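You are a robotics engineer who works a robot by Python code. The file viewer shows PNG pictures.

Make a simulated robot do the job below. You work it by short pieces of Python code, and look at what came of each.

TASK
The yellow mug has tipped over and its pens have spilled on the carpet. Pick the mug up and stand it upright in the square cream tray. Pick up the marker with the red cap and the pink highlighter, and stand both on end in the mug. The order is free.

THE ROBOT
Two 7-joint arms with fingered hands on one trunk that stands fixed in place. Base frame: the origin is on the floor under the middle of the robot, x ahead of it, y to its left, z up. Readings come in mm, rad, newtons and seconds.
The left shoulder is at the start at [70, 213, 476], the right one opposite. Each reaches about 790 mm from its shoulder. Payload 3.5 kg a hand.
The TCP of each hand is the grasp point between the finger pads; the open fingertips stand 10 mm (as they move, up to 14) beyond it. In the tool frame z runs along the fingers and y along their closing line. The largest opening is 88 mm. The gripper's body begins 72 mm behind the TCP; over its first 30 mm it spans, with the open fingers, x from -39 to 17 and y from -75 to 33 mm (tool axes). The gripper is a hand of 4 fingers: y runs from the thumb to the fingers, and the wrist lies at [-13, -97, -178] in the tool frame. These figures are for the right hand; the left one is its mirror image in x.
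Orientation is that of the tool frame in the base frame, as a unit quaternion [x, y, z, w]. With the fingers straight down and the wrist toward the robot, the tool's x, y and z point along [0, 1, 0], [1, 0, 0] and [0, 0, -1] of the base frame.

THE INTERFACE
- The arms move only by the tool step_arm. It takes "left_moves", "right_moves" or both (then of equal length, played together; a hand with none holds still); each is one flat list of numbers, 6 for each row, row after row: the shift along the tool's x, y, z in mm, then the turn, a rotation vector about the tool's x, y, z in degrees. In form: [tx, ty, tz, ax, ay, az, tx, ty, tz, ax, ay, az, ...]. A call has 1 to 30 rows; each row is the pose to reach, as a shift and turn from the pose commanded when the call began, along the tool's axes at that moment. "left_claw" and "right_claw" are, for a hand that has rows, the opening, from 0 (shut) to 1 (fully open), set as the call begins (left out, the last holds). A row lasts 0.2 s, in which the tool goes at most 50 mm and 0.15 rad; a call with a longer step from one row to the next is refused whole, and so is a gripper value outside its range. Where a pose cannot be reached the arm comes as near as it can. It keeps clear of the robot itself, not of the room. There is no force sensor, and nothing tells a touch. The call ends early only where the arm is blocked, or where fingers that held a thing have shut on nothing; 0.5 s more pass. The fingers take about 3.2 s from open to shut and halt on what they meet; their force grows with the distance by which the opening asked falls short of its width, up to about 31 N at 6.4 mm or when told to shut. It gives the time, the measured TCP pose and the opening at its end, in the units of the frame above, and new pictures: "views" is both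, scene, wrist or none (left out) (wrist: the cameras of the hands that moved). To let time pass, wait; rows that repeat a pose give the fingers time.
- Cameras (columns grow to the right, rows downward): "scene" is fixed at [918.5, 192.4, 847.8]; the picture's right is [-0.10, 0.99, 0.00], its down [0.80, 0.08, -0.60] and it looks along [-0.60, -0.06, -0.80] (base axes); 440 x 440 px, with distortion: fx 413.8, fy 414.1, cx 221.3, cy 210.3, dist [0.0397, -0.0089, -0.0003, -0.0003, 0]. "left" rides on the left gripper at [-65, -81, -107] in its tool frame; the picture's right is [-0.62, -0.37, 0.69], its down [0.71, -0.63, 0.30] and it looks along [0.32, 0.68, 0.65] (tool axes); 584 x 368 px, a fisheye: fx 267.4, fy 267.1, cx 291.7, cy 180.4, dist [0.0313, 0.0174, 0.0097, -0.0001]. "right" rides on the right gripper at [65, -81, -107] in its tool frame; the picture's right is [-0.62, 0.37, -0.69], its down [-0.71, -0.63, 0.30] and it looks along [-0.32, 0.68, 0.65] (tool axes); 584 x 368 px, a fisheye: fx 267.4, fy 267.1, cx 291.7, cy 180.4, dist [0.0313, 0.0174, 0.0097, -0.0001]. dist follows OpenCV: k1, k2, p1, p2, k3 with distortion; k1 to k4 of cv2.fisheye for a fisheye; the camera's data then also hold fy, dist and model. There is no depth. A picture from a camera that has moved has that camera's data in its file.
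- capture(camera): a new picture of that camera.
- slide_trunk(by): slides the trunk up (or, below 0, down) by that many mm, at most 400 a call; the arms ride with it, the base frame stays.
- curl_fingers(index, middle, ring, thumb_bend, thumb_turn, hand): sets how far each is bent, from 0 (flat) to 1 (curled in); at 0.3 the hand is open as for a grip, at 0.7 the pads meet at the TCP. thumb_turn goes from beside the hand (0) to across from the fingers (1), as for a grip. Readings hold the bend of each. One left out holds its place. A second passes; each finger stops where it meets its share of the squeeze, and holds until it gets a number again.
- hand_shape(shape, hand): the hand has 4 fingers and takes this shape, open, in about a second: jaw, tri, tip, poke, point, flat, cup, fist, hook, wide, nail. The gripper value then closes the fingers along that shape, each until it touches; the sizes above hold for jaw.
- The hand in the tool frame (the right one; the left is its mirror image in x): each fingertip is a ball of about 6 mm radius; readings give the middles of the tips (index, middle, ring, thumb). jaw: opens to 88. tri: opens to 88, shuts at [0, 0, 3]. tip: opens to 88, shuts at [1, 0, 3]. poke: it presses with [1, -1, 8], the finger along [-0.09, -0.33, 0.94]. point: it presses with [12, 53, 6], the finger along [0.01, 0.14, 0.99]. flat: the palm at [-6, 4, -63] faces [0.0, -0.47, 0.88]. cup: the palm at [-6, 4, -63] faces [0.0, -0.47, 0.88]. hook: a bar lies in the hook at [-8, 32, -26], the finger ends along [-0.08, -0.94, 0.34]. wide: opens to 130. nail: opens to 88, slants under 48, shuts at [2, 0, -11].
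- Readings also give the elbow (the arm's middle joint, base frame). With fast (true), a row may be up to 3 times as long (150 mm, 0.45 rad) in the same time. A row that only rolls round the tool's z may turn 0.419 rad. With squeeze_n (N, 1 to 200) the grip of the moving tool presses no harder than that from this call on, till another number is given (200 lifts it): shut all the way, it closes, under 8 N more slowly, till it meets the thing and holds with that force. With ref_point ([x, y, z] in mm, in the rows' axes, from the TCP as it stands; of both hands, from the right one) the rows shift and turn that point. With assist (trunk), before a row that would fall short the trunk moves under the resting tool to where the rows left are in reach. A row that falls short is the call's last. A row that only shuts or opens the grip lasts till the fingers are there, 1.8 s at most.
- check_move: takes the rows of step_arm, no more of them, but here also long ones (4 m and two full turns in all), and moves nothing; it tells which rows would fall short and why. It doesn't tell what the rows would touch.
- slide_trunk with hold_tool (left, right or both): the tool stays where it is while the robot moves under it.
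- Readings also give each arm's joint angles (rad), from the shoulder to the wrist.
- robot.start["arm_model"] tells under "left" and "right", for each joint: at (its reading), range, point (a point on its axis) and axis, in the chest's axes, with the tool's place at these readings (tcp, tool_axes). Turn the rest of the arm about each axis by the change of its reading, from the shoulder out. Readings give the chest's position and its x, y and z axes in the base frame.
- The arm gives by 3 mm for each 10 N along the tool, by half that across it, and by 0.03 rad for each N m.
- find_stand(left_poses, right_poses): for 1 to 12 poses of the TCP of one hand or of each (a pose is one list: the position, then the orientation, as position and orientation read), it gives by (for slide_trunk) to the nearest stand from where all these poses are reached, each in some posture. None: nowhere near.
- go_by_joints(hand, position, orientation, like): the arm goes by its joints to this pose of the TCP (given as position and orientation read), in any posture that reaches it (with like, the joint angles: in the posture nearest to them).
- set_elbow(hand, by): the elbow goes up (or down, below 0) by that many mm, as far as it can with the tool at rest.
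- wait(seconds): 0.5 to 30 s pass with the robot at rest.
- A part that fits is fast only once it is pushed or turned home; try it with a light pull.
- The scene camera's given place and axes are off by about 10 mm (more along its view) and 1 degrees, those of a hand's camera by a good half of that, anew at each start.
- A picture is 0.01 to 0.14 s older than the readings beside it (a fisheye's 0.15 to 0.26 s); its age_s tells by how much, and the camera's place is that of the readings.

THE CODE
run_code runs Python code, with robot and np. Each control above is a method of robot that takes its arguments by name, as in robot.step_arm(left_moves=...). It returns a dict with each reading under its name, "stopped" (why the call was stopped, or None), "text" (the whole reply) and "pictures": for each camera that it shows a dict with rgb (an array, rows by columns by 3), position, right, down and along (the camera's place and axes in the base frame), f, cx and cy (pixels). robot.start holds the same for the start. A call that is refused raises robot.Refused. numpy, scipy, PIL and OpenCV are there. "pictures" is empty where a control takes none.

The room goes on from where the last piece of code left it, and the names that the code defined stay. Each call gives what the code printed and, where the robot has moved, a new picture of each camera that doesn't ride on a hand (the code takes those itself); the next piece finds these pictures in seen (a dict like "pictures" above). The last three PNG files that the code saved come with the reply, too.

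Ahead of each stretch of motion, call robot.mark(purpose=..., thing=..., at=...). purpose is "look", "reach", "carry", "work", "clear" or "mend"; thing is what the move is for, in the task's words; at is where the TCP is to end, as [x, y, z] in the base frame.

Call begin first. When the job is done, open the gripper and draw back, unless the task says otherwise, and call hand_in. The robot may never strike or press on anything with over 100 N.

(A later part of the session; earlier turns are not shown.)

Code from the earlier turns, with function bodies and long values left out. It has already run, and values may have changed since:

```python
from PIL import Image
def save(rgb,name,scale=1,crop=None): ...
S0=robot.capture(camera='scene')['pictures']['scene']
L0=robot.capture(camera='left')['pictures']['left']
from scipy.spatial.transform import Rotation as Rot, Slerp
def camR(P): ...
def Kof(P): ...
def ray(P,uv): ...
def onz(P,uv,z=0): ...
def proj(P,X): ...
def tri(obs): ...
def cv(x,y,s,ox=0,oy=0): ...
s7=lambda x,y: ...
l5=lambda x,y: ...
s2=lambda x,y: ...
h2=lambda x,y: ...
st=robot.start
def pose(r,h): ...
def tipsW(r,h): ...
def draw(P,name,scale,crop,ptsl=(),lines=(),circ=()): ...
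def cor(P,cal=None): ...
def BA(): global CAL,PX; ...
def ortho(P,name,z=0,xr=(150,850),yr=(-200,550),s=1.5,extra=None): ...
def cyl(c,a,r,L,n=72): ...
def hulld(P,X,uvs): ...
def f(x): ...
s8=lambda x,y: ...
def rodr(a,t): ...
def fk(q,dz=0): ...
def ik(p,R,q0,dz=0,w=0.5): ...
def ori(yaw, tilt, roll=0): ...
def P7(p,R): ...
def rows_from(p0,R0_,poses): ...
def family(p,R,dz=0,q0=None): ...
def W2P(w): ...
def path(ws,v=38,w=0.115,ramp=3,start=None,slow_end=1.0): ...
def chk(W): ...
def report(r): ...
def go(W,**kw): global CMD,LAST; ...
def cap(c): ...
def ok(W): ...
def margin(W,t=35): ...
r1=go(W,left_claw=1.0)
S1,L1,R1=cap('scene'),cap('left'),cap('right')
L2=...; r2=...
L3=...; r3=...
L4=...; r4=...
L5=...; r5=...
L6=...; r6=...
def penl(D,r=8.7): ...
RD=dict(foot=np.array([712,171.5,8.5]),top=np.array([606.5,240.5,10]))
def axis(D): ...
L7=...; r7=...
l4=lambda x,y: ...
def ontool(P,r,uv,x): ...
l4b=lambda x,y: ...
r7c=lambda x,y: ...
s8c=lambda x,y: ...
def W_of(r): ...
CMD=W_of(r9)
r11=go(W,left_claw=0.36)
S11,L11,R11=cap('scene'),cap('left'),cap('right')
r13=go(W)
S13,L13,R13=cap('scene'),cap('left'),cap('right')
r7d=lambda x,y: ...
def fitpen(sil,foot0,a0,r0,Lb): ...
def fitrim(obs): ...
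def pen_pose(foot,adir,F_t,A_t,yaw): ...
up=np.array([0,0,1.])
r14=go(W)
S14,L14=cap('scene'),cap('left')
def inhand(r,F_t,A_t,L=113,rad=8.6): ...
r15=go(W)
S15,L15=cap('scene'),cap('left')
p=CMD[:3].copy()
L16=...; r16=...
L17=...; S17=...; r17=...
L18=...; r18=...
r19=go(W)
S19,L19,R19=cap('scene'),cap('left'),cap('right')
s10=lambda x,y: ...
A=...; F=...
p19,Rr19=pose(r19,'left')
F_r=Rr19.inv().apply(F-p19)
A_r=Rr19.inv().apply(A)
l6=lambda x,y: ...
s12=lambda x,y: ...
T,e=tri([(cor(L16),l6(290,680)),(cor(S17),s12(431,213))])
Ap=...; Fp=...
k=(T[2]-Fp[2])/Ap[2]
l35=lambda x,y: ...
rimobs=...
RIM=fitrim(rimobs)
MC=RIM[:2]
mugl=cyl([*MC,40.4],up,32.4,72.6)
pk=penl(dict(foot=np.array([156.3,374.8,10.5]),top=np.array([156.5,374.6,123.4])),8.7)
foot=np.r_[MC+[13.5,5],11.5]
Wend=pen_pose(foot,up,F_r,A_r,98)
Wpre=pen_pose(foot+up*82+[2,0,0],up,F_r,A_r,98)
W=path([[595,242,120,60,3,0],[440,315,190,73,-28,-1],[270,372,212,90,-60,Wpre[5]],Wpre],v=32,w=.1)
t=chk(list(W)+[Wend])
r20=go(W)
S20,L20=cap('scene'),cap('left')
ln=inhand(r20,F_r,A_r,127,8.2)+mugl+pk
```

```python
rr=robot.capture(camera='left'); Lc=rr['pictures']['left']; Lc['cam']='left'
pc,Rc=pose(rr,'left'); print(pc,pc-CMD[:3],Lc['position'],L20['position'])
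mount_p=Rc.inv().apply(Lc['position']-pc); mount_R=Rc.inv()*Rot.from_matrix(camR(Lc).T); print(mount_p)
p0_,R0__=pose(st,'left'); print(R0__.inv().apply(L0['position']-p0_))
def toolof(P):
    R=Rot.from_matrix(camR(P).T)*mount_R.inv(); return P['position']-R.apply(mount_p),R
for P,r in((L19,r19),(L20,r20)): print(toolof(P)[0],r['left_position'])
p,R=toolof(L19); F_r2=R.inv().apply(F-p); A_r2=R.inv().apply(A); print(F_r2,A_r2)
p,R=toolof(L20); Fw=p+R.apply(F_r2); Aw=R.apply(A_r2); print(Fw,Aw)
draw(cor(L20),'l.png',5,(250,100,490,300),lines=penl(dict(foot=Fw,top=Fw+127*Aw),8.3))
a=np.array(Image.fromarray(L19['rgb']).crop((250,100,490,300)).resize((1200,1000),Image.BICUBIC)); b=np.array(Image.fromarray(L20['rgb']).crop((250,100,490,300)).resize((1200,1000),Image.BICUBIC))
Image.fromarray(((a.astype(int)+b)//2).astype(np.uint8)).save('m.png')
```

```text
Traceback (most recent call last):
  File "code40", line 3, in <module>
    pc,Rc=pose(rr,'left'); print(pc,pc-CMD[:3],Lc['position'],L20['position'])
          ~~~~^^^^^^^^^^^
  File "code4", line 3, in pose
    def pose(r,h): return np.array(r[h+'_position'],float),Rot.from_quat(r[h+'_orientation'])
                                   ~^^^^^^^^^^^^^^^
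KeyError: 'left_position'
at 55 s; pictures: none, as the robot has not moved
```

```python
prs=[(L0,st),(L1,r1),(L2,r2),(L3,r3),(L4,r4),(L5,r5),(L6,r6),(L7,r7),(L11,r11),(L13,r13),(L14,r14),(L15,r15),(L16,r16),(L17,r17),(L18,r18),(L19,r19),(L20,r20)]
mp=np.array([pose(r,'left')[1].inv().apply(P['position']-pose(r,'left')[0]) for P,r in prs]); mR=Rot.concatenate([pose(r,'left')[1].inv()*Rot.from_matrix(camR(P).T) for P,r in prs])
mount_p=np.median(mp,0); mount_R=mR.mean(); print(np.c_[mp-mount_p,(mR*mount_R.inv()).as_rotvec(degrees=True)])
def toolof(P):
    R=Rot.from_matrix(camR(P).T)*mount_R.inv(); return P['position']-R.apply(mount_p),R
for P,r in((L19,r19),(L20,r20)): print(toolof(P)[0],r['left_position'])
p,R=toolof(L19); F_r2=R.inv().apply(F-p); A_r2=R.inv().apply(A); print(F_r2,A_r2)
p,R=toolof(L20); Fw=p+R.apply(F_r2); Aw=R.apply(A_r2); print(Fw,Aw)
draw(cor(L20),'l.png',5,(250,100,490,300),lines=penl(dict(foot=Fw,top=Fw+127*Aw),8.3))
a=np.array(Image.fromarray(L19['rgb']).crop((250,100,490,300)).resize((1200,1000),Image.BICUBIC)); b=np.array(Image.fromarray(L20['rgb']).crop((250,100,490,300)).resize((1200,1000),Image.BICUBIC))
Image.fromarray(((a.astype(int)+b)//2).astype(np.uint8)).save('m.png')
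```

```text
[[ 0.22  0.9   0.3  -0.04  0.09 -0.01]
 [ 1.26  0.27  0.56 -0.03 -0.15  0.01]
 [ 1.92 -0.49  0.47 -0.01 -0.05 -0.01]
 [-2.28  0.88 -0.87 -0.1   0.04 -0.01]
 [ 0.   -0.27 -1.75 -0.07  0.03  0.01]
 [-1.12 -1.22 -0.08  0.05  0.07  0.14]
 [-2.2   0.71  1.6  -0.01  0.11  0.01]
 [ 0.5   0.38 -0.37  0.09 -0.08  0.12]
 [ 1.03 -0.02 -1.45  0.21  0.03  0.02]
 [-1.27  0.88 -1.19  0.09  0.03 -0.1 ]
 [ 1.38 -0.47  0.5  -0.    0.06 -0.02]
 [-1.64 -0.85  0.04  0.06  0.04 -0.04]
 [ 0.74  0.   -1.8  -0.18  0.    0.04]
 [ 0.02  0.43  0.64  0.08 -0.01 -0.02]
 [-0.27 -0.63  0.   -0.02 -0.09  0.04]
 [-0.37 -0.57  0.21  0.03 -0.09 -0.1 ]
 [-0.64  0.94 -1.9  -0.17 -0.03 -0.09]]
[633.87 222.72  52.13] [633.9, 223.6, 52.4]
[186.5  389.32 190.36] [184.5, 387.9, 190.1]
[-88.2   -5.57  35.19] [ 0.94  0.06 -0.35]
[183.78 388.93  95.28] [0. 0. 1.]
at 55 s; pictures: l.png, m.png
```

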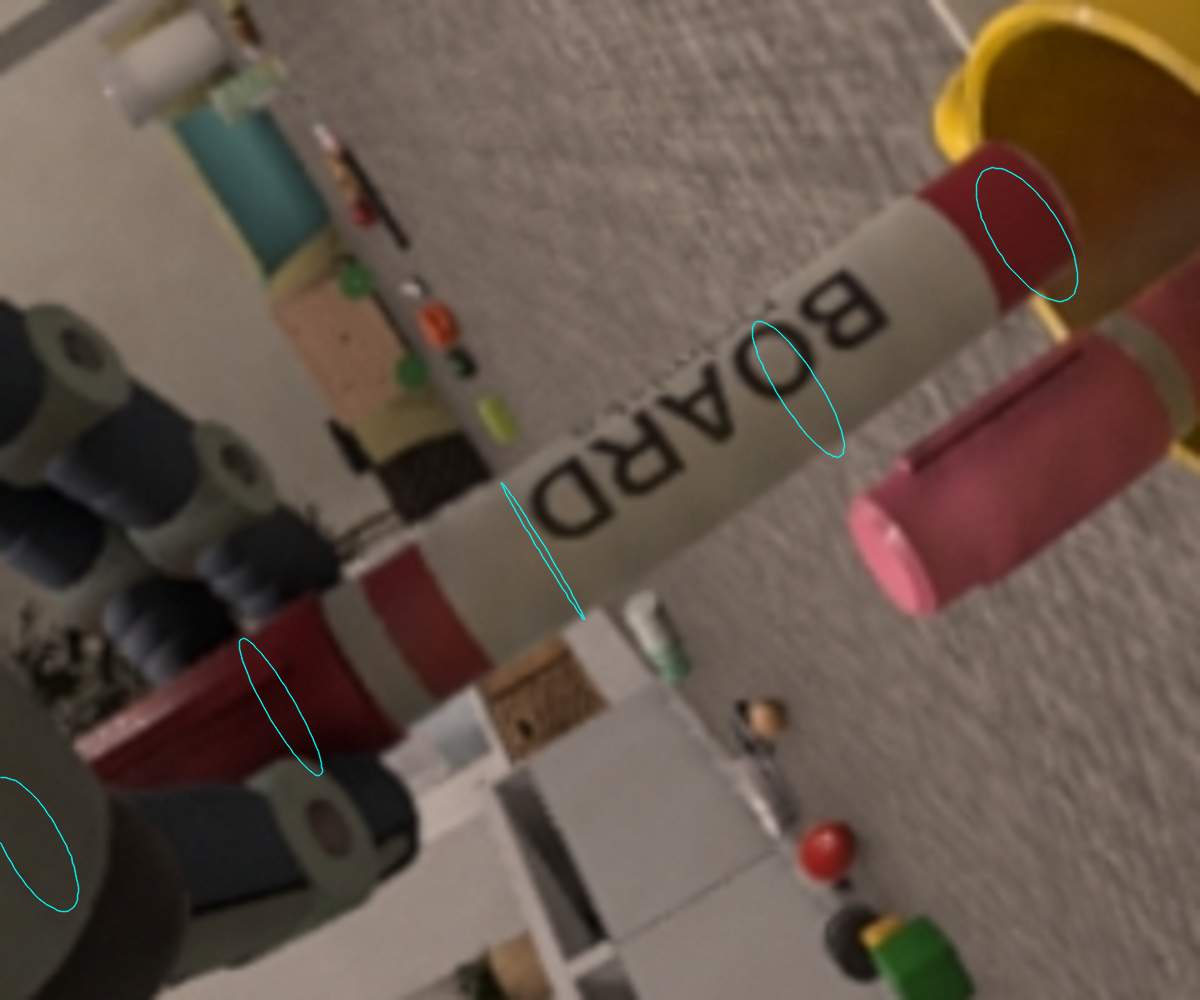

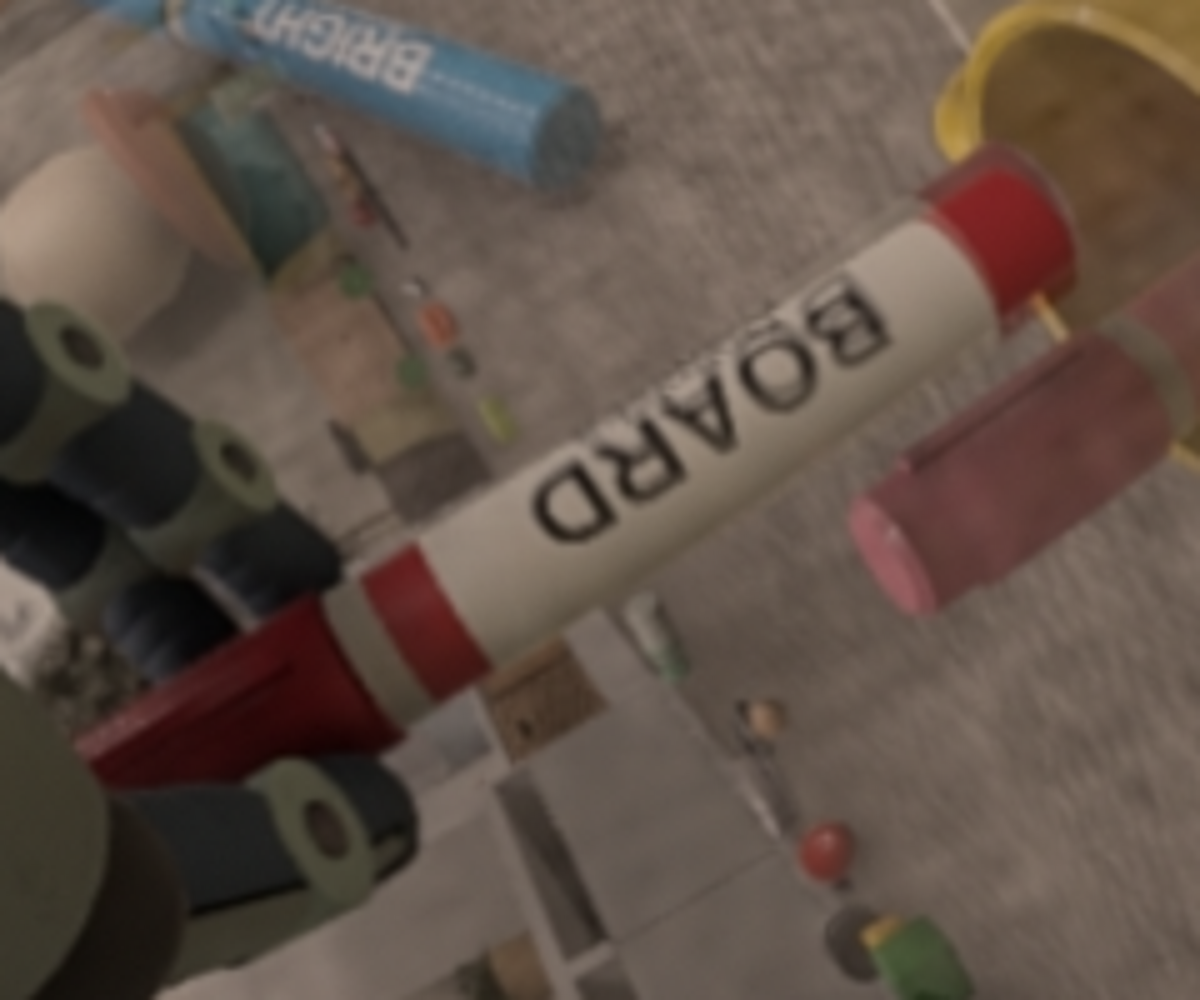

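```python
gp=F_r2+A_r2*94
for sgn in (1,-1):
    Q=Rot.from_euler('y',2.7*sgn,degrees=True); Fn=gp+Q.apply(F_r2-gp)
    if Fn[2]<F_r2[2]: F_r3,A_r3=Fn,Q.apply(A_r2)
print(F_r3,A_r3,proj(cor(L20),p+R.apply(F_r3)))
foot=np.r_[MC+[13,5],11.3]
Wend=pen_pose(foot,up,F_r3,A_r3,98); Wm=pen_pose(foot+up*70,up,F_r3,A_r3,98)
W=path([Wm,Wend],v=19,w=.03,ramp=2,slow_end=2); print(np.array([W2P(w)[0]+W2P(w)[1].apply(F_r3) for w in W]).round(1)); t=chk(W); print(t)
if t.startswith('every'):
    r21=go(W)
    S21,L21=cap('scene'),cap('left')
    p,R=toolof(L21); Fw=p+R.apply(F_r3); Aw=R.apply(A_r3); print(Fw,Aw); ln=penl(dict(foot=Fw,top=Fw+127*Aw),8.3)+mugl+pk
    draw(cor(L21),'l.png',3.5,(230,70,560,350),lines=ln); draw(cor(S21),'s.png',7,(250,80,390,220),lines=ln)
```

```text
[-89.63  -5.57  31.  ] [ 0.95  0.06 -0.3 ] [[454.75 141.32]]
[[185.2 389.3  92.1]
 [181.2 388.6  85.9]
 [180.3 388.4  69.8]
 [180.3 388.4  53.1]
 [180.3 388.4  36.4]
 [180.3 388.4  23.8]
 [180.3 388.4  15.5]
 [180.3 388.4  11.3]]
every row is in reach
left fingertips at the last pose, as now bent (base frame): [[181.0, 401.0, 100.0], [177.0, 401.0, 113.0], [229.0, 388.0, 143.0], [182.0, 374.0, 105.0]]
stopped None t 56.9 pos [182.7 387.6 106.2] err [-0.06 -0.99 -0.08] rot err [-0.1   0.06 -0.09] width 13.9
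tips [[-7.1, 12.8, 2.3], [7.3, 14.2, 2.6], [20.5, -4.0, -53.1], [0.6, -14.4, 2.8]] bend [0.64, 0.63, 1.0, 0.64, 1.0]
tipsW [[180.8, 400.7, 99.5], [176.2, 400.6, 113.2], [227.6, 387.7, 141.4], [181.9, 373.0, 105.1]]
q [1.492, 0.089, -0.021, 1.585, 1.093, -0.873, 0.651] elbow [361.7, 240.1, 427.6] chest [2.9, -0.6, 474.5] right [583.5, -38.6, 307.2]
[180.84 388.09  11.36] [0. 0. 1.]
at 57 s; pictures: scene, l.png, s.png
```

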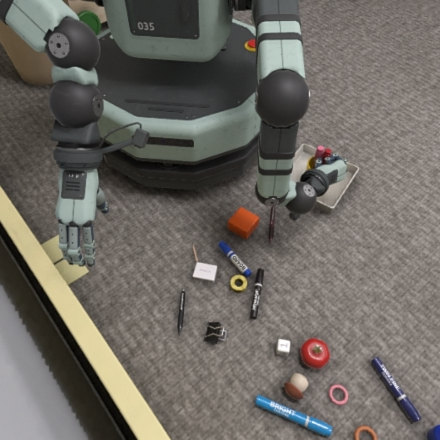

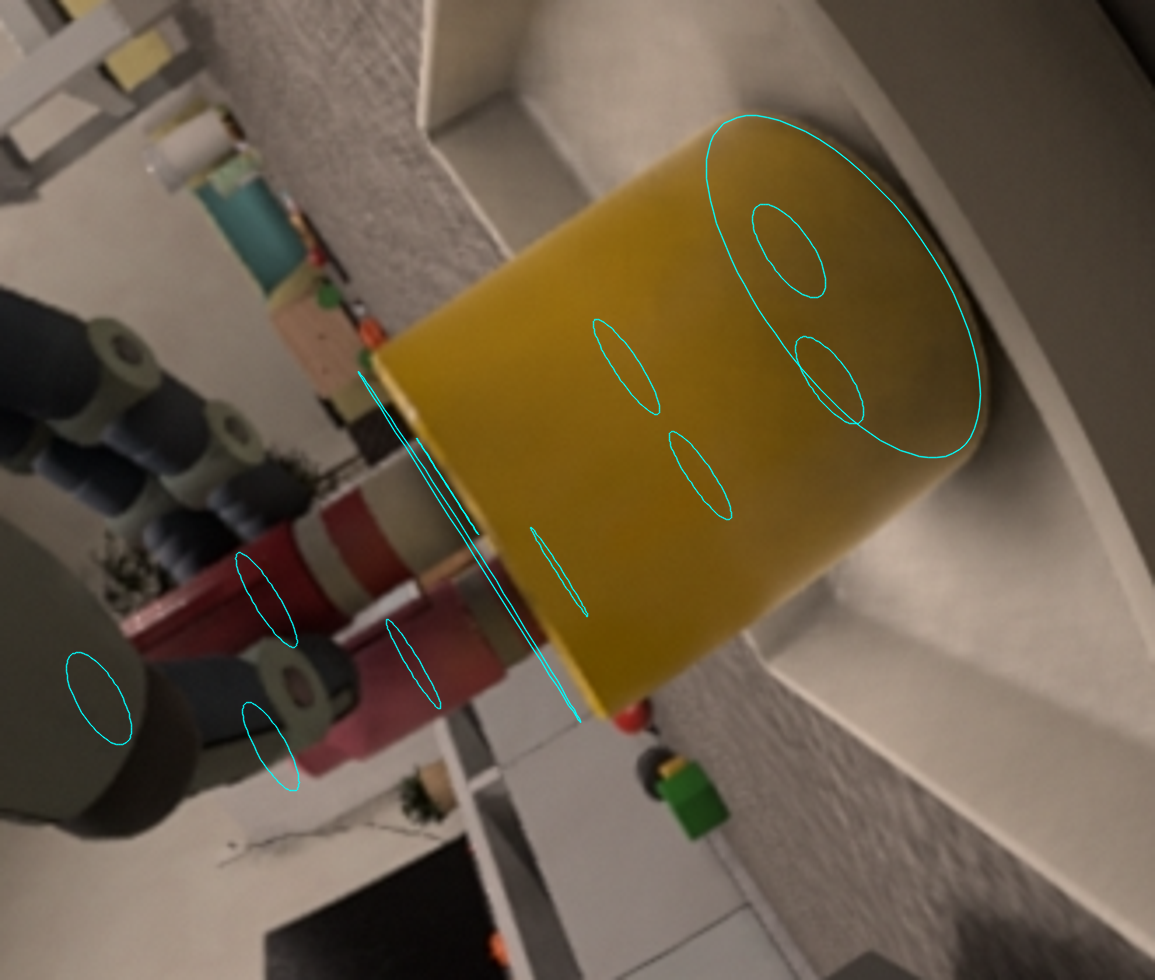

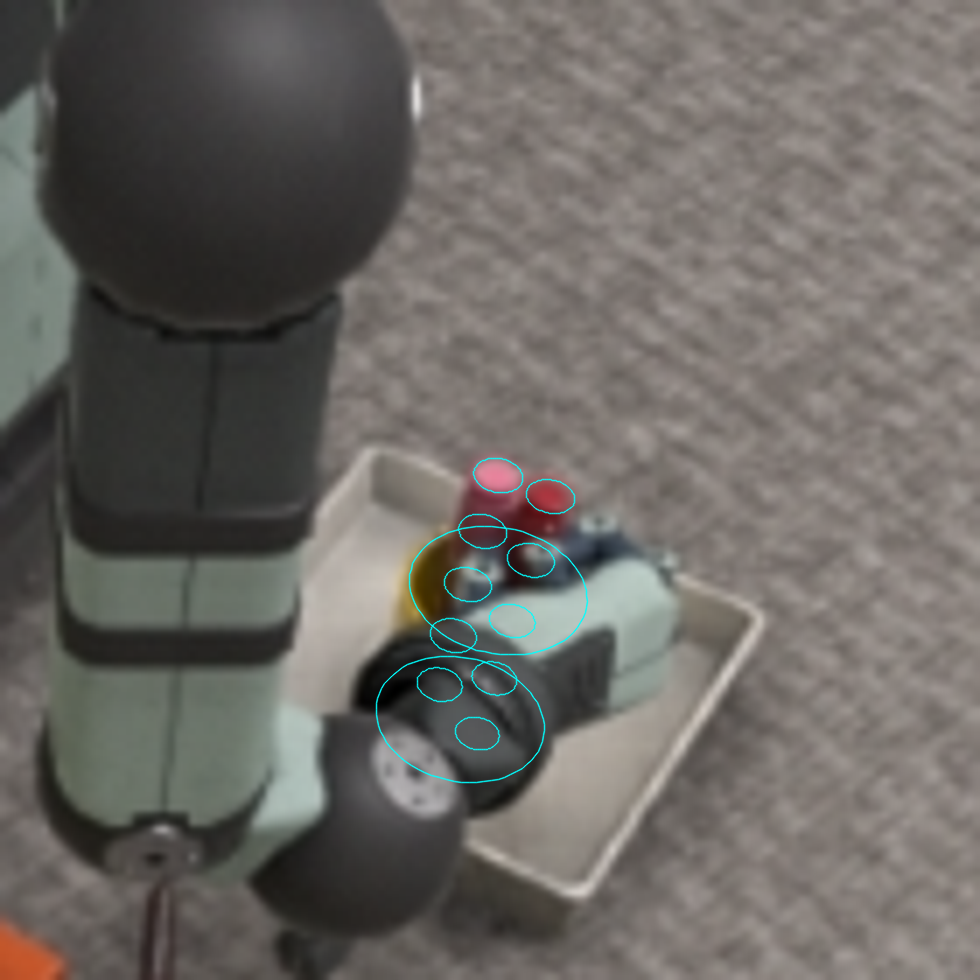

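```python
L22=cap('left'); print(toolof(L22)[0],L22['age_s'])
draw(cor(L22),'l.png',6,(250,150,430,320),lines=ln)
```

```text
[183.28 388.49 106.33] 0.213
at 57 s; pictures: l.png
```

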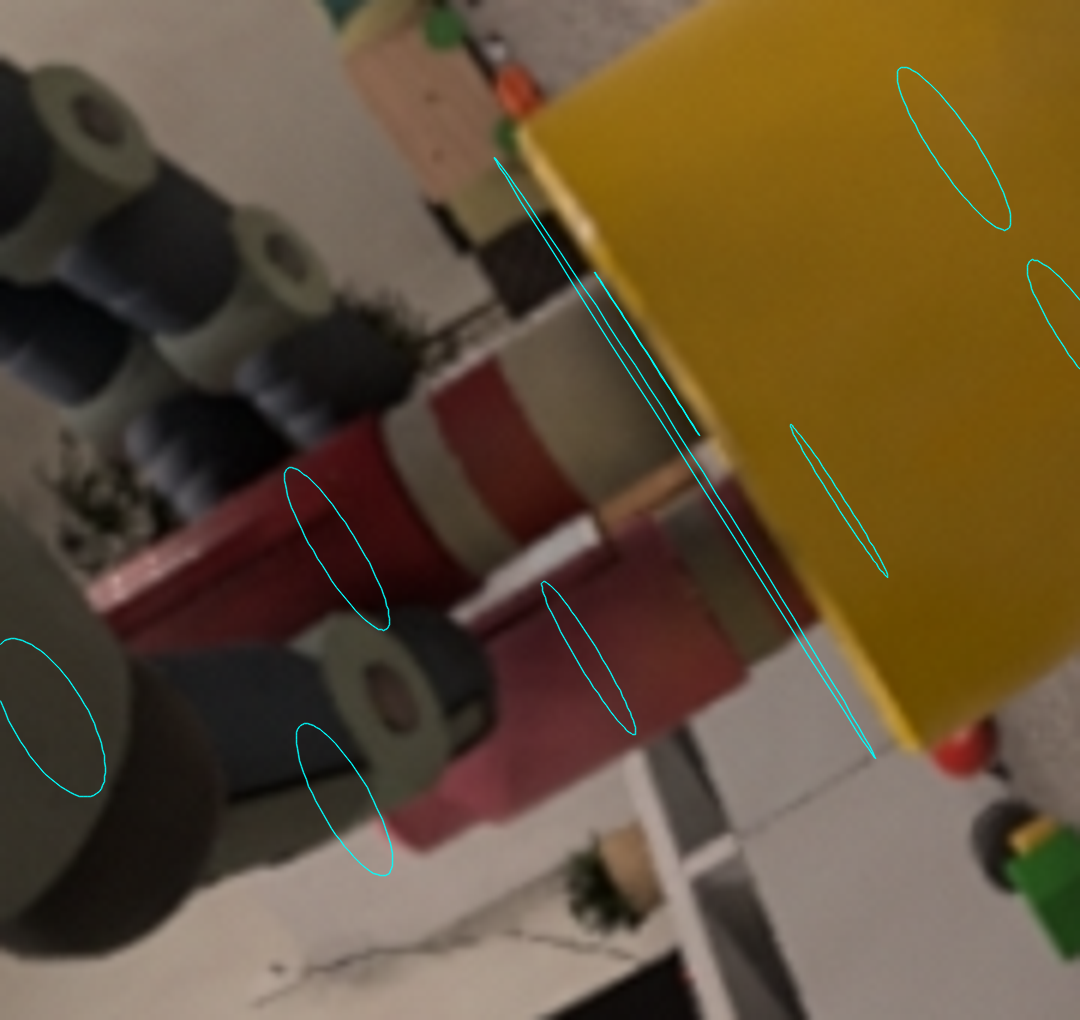

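```python
w0=CMD-[0,0,2.5,0,0,0]; zt=W2P(CMD)[1].apply([0,0,1]); p=w0[:3]
W=[w0,w0,w0,w0]+list(path([[*(p-zt*30),*CMD[3:]],[*(p-zt*80+[0,0,14]),93,-65,-3]],v=28,ramp=2,start=w0)); t=chk(W); print(len(W),t)
if t.startswith('every'):
    robot.mark(purpose='clear',thing='marker with the red cap',at=[float(v) for v in W[-1][:3]])
    r23=go(W,left_claw=0.42)
    S23,L23=cap('scene'),cap('left')
    draw(cor(L23),'l.png',2,(0,0,584,368))
```

```text
9 every row is in reach
left fingertips at the last pose, as now bent (base frame): [[259.0, 410.0, 135.0], [253.0, 410.0, 148.0], [299.0, 393.0, 184.0], [257.0, 383.0, 141.0]]
stopped None t 59.2 pos [260.2 396.8 141.6] err [ 1.73 -0.95 -0.33] rot err [ 0.28 -0.02  0.22] width 35.0
tips [[-6.7, 24.1, 3.7], [7.2, 23.6, 2.7], [20.3, -6.4, -47.5], [0.1, -26.1, 3.2]] bend [0.53, 0.53, 0.95, 0.54, 1.0]
tipsW [[258.3, 421.2, 135.4], [253.4, 419.7, 148.3], [295.1, 390.2, 179.7], [258.7, 370.7, 138.8]]
q [1.644, 0.009, -0.086, 1.541, 1.115, -0.894, 0.55] elbow [366.5, 219.2, 467.0] chest [2.9, -0.6, 474.5] right [583.4, -38.6, 307.2]
at 59 s; pictures: scene, l.png
```

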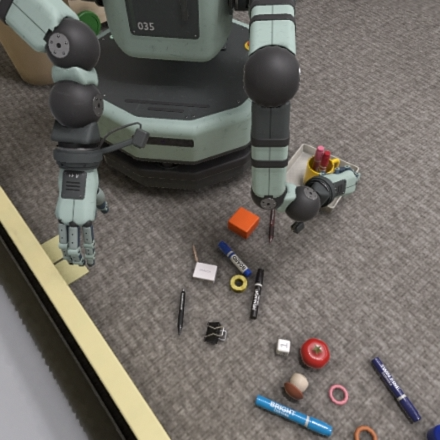

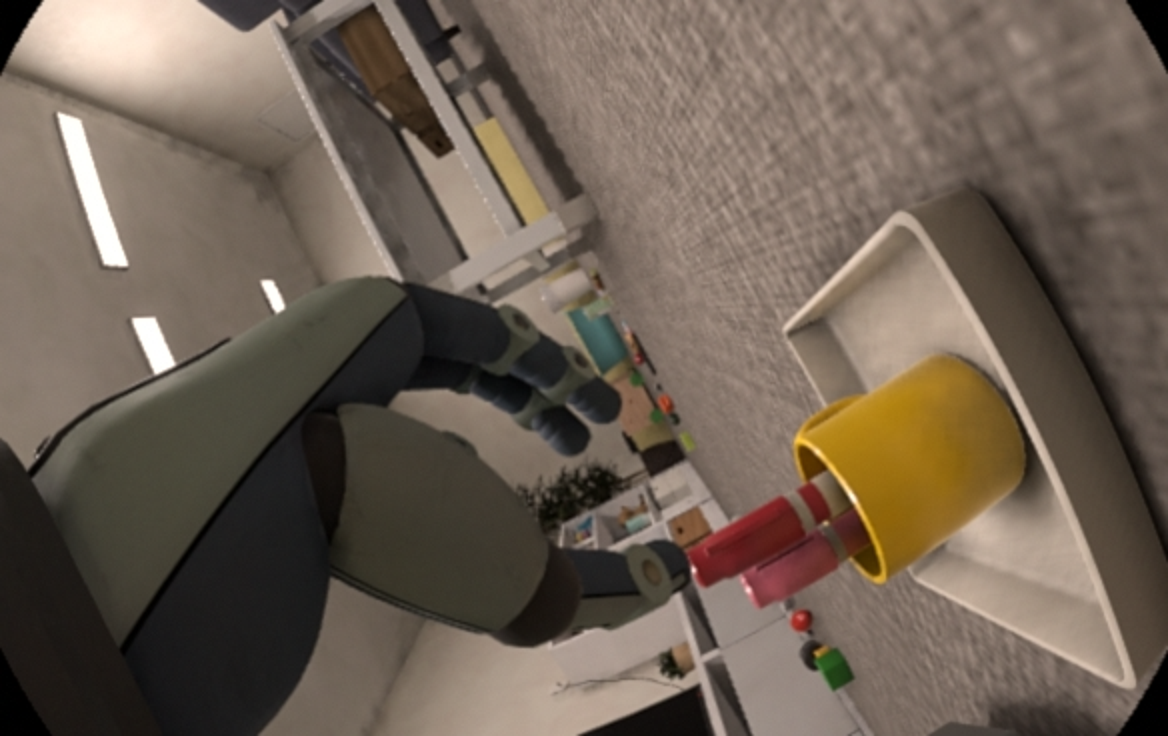

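```python
W=path([[350,400,195,72,-45,-2],[470,420,260,35,-12,0]]); t=chk(W); print(len(W),t)
if t.startswith('every'):
    robot.mark(purpose='clear',thing='yellow mug',at=[470.,420.,260.])
    r24=go(W,left_claw=1.0)
    S24=cap('scene')
    save(np.hstack([S0['rgb'][120:,130:],S24['rgb'][120:,130:]]),'cmp.png',2.2); draw(cor(S24),'s.png',9,(265,120,375,230))
```

```text
15 every row is in reach
left fingertips at the last pose, as now bent (base frame): [[494.0, 428.0, 255.0], [486.0, 439.0, 259.0], [459.0, 424.0, 311.0], [449.0, 405.0, 257.0]]
stopped None t 62.9 pos [470.6 418.3 259.4] err [ 0.6 -1.7 -0.6] rot err [ 0.3  -0.13  0.14] width 80.7
tips [[-8.0, 49.2, 2.4], [7.0, 50.9, 3.1], [22.0, -6.3, -45.9], [-0.4, -49.0, 2.0]] bend [0.32, 0.3, 0.95, 0.34, 0.97]
tipsW [[515.1, 440.6, 255.6], [507.9, 453.7, 258.1], [458.4, 424.2, 308.9], [430.5, 390.1, 257.1]]
q [2.517, 0.335, -0.101, 2.018, 0.539, 0.171, 0.115] elbow [257.0, 313.6, 684.2] chest [2.8, -0.4, 474.4] right [583.4, -38.5, 307.2]
at 63 s; pictures: scene, cmp.png, s.png
```

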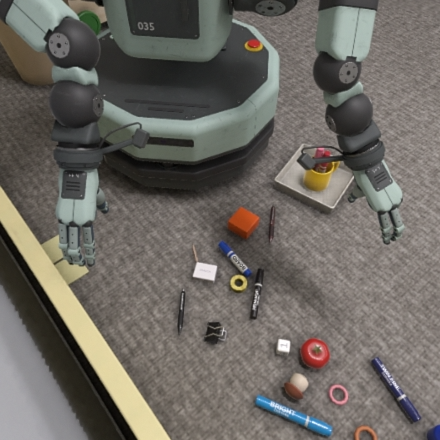

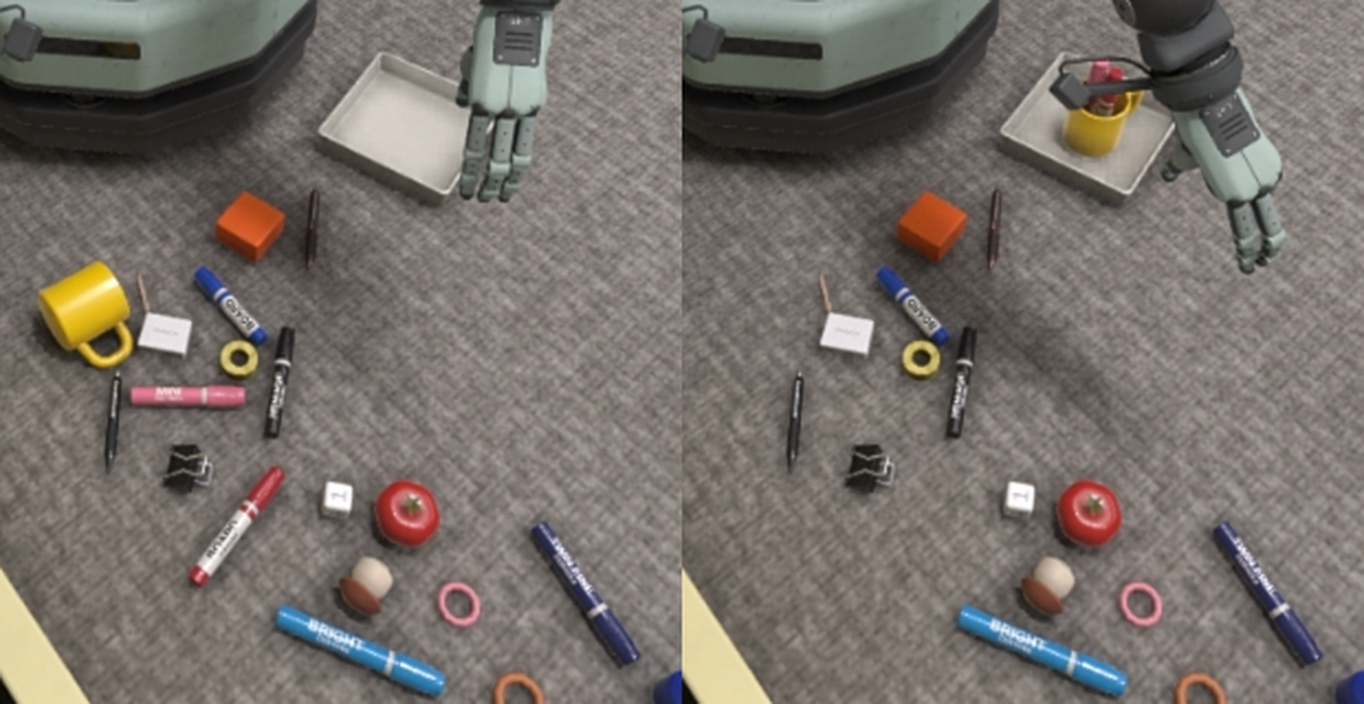

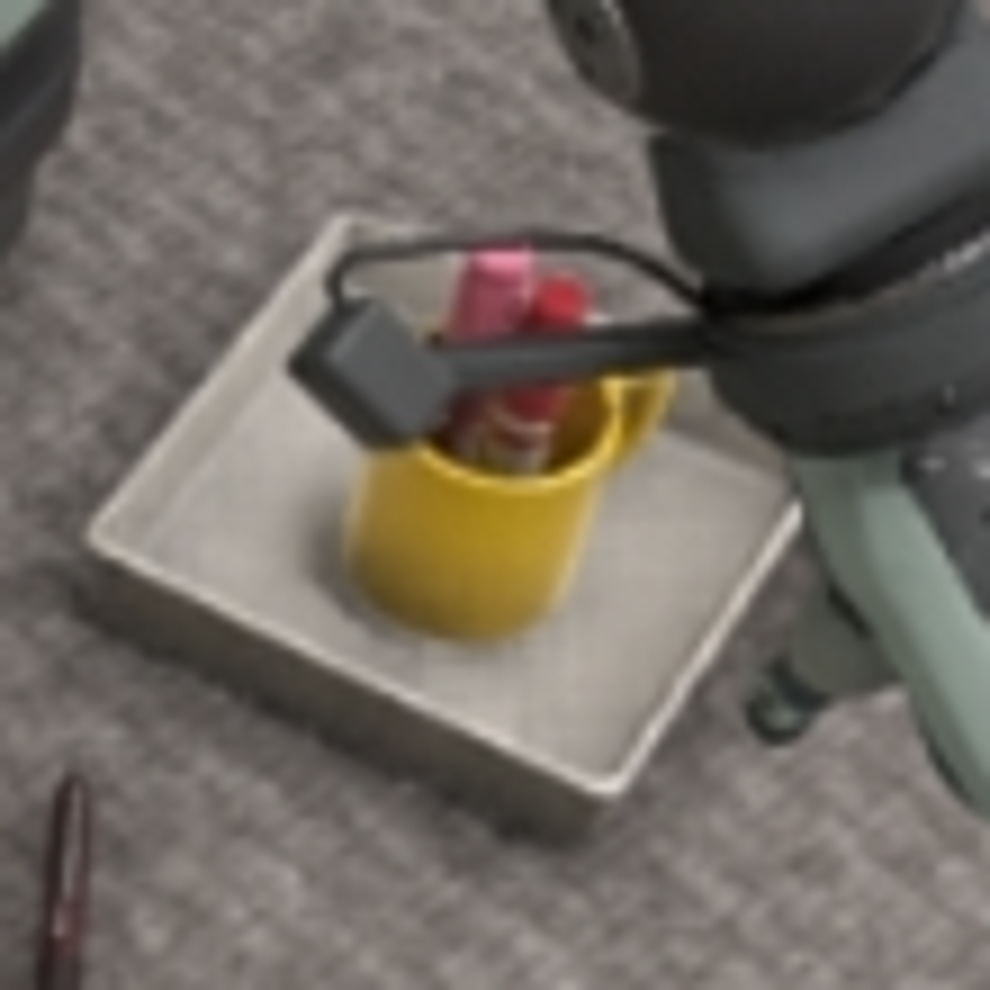

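Request:
hand_in()

```text
Handed in.
```

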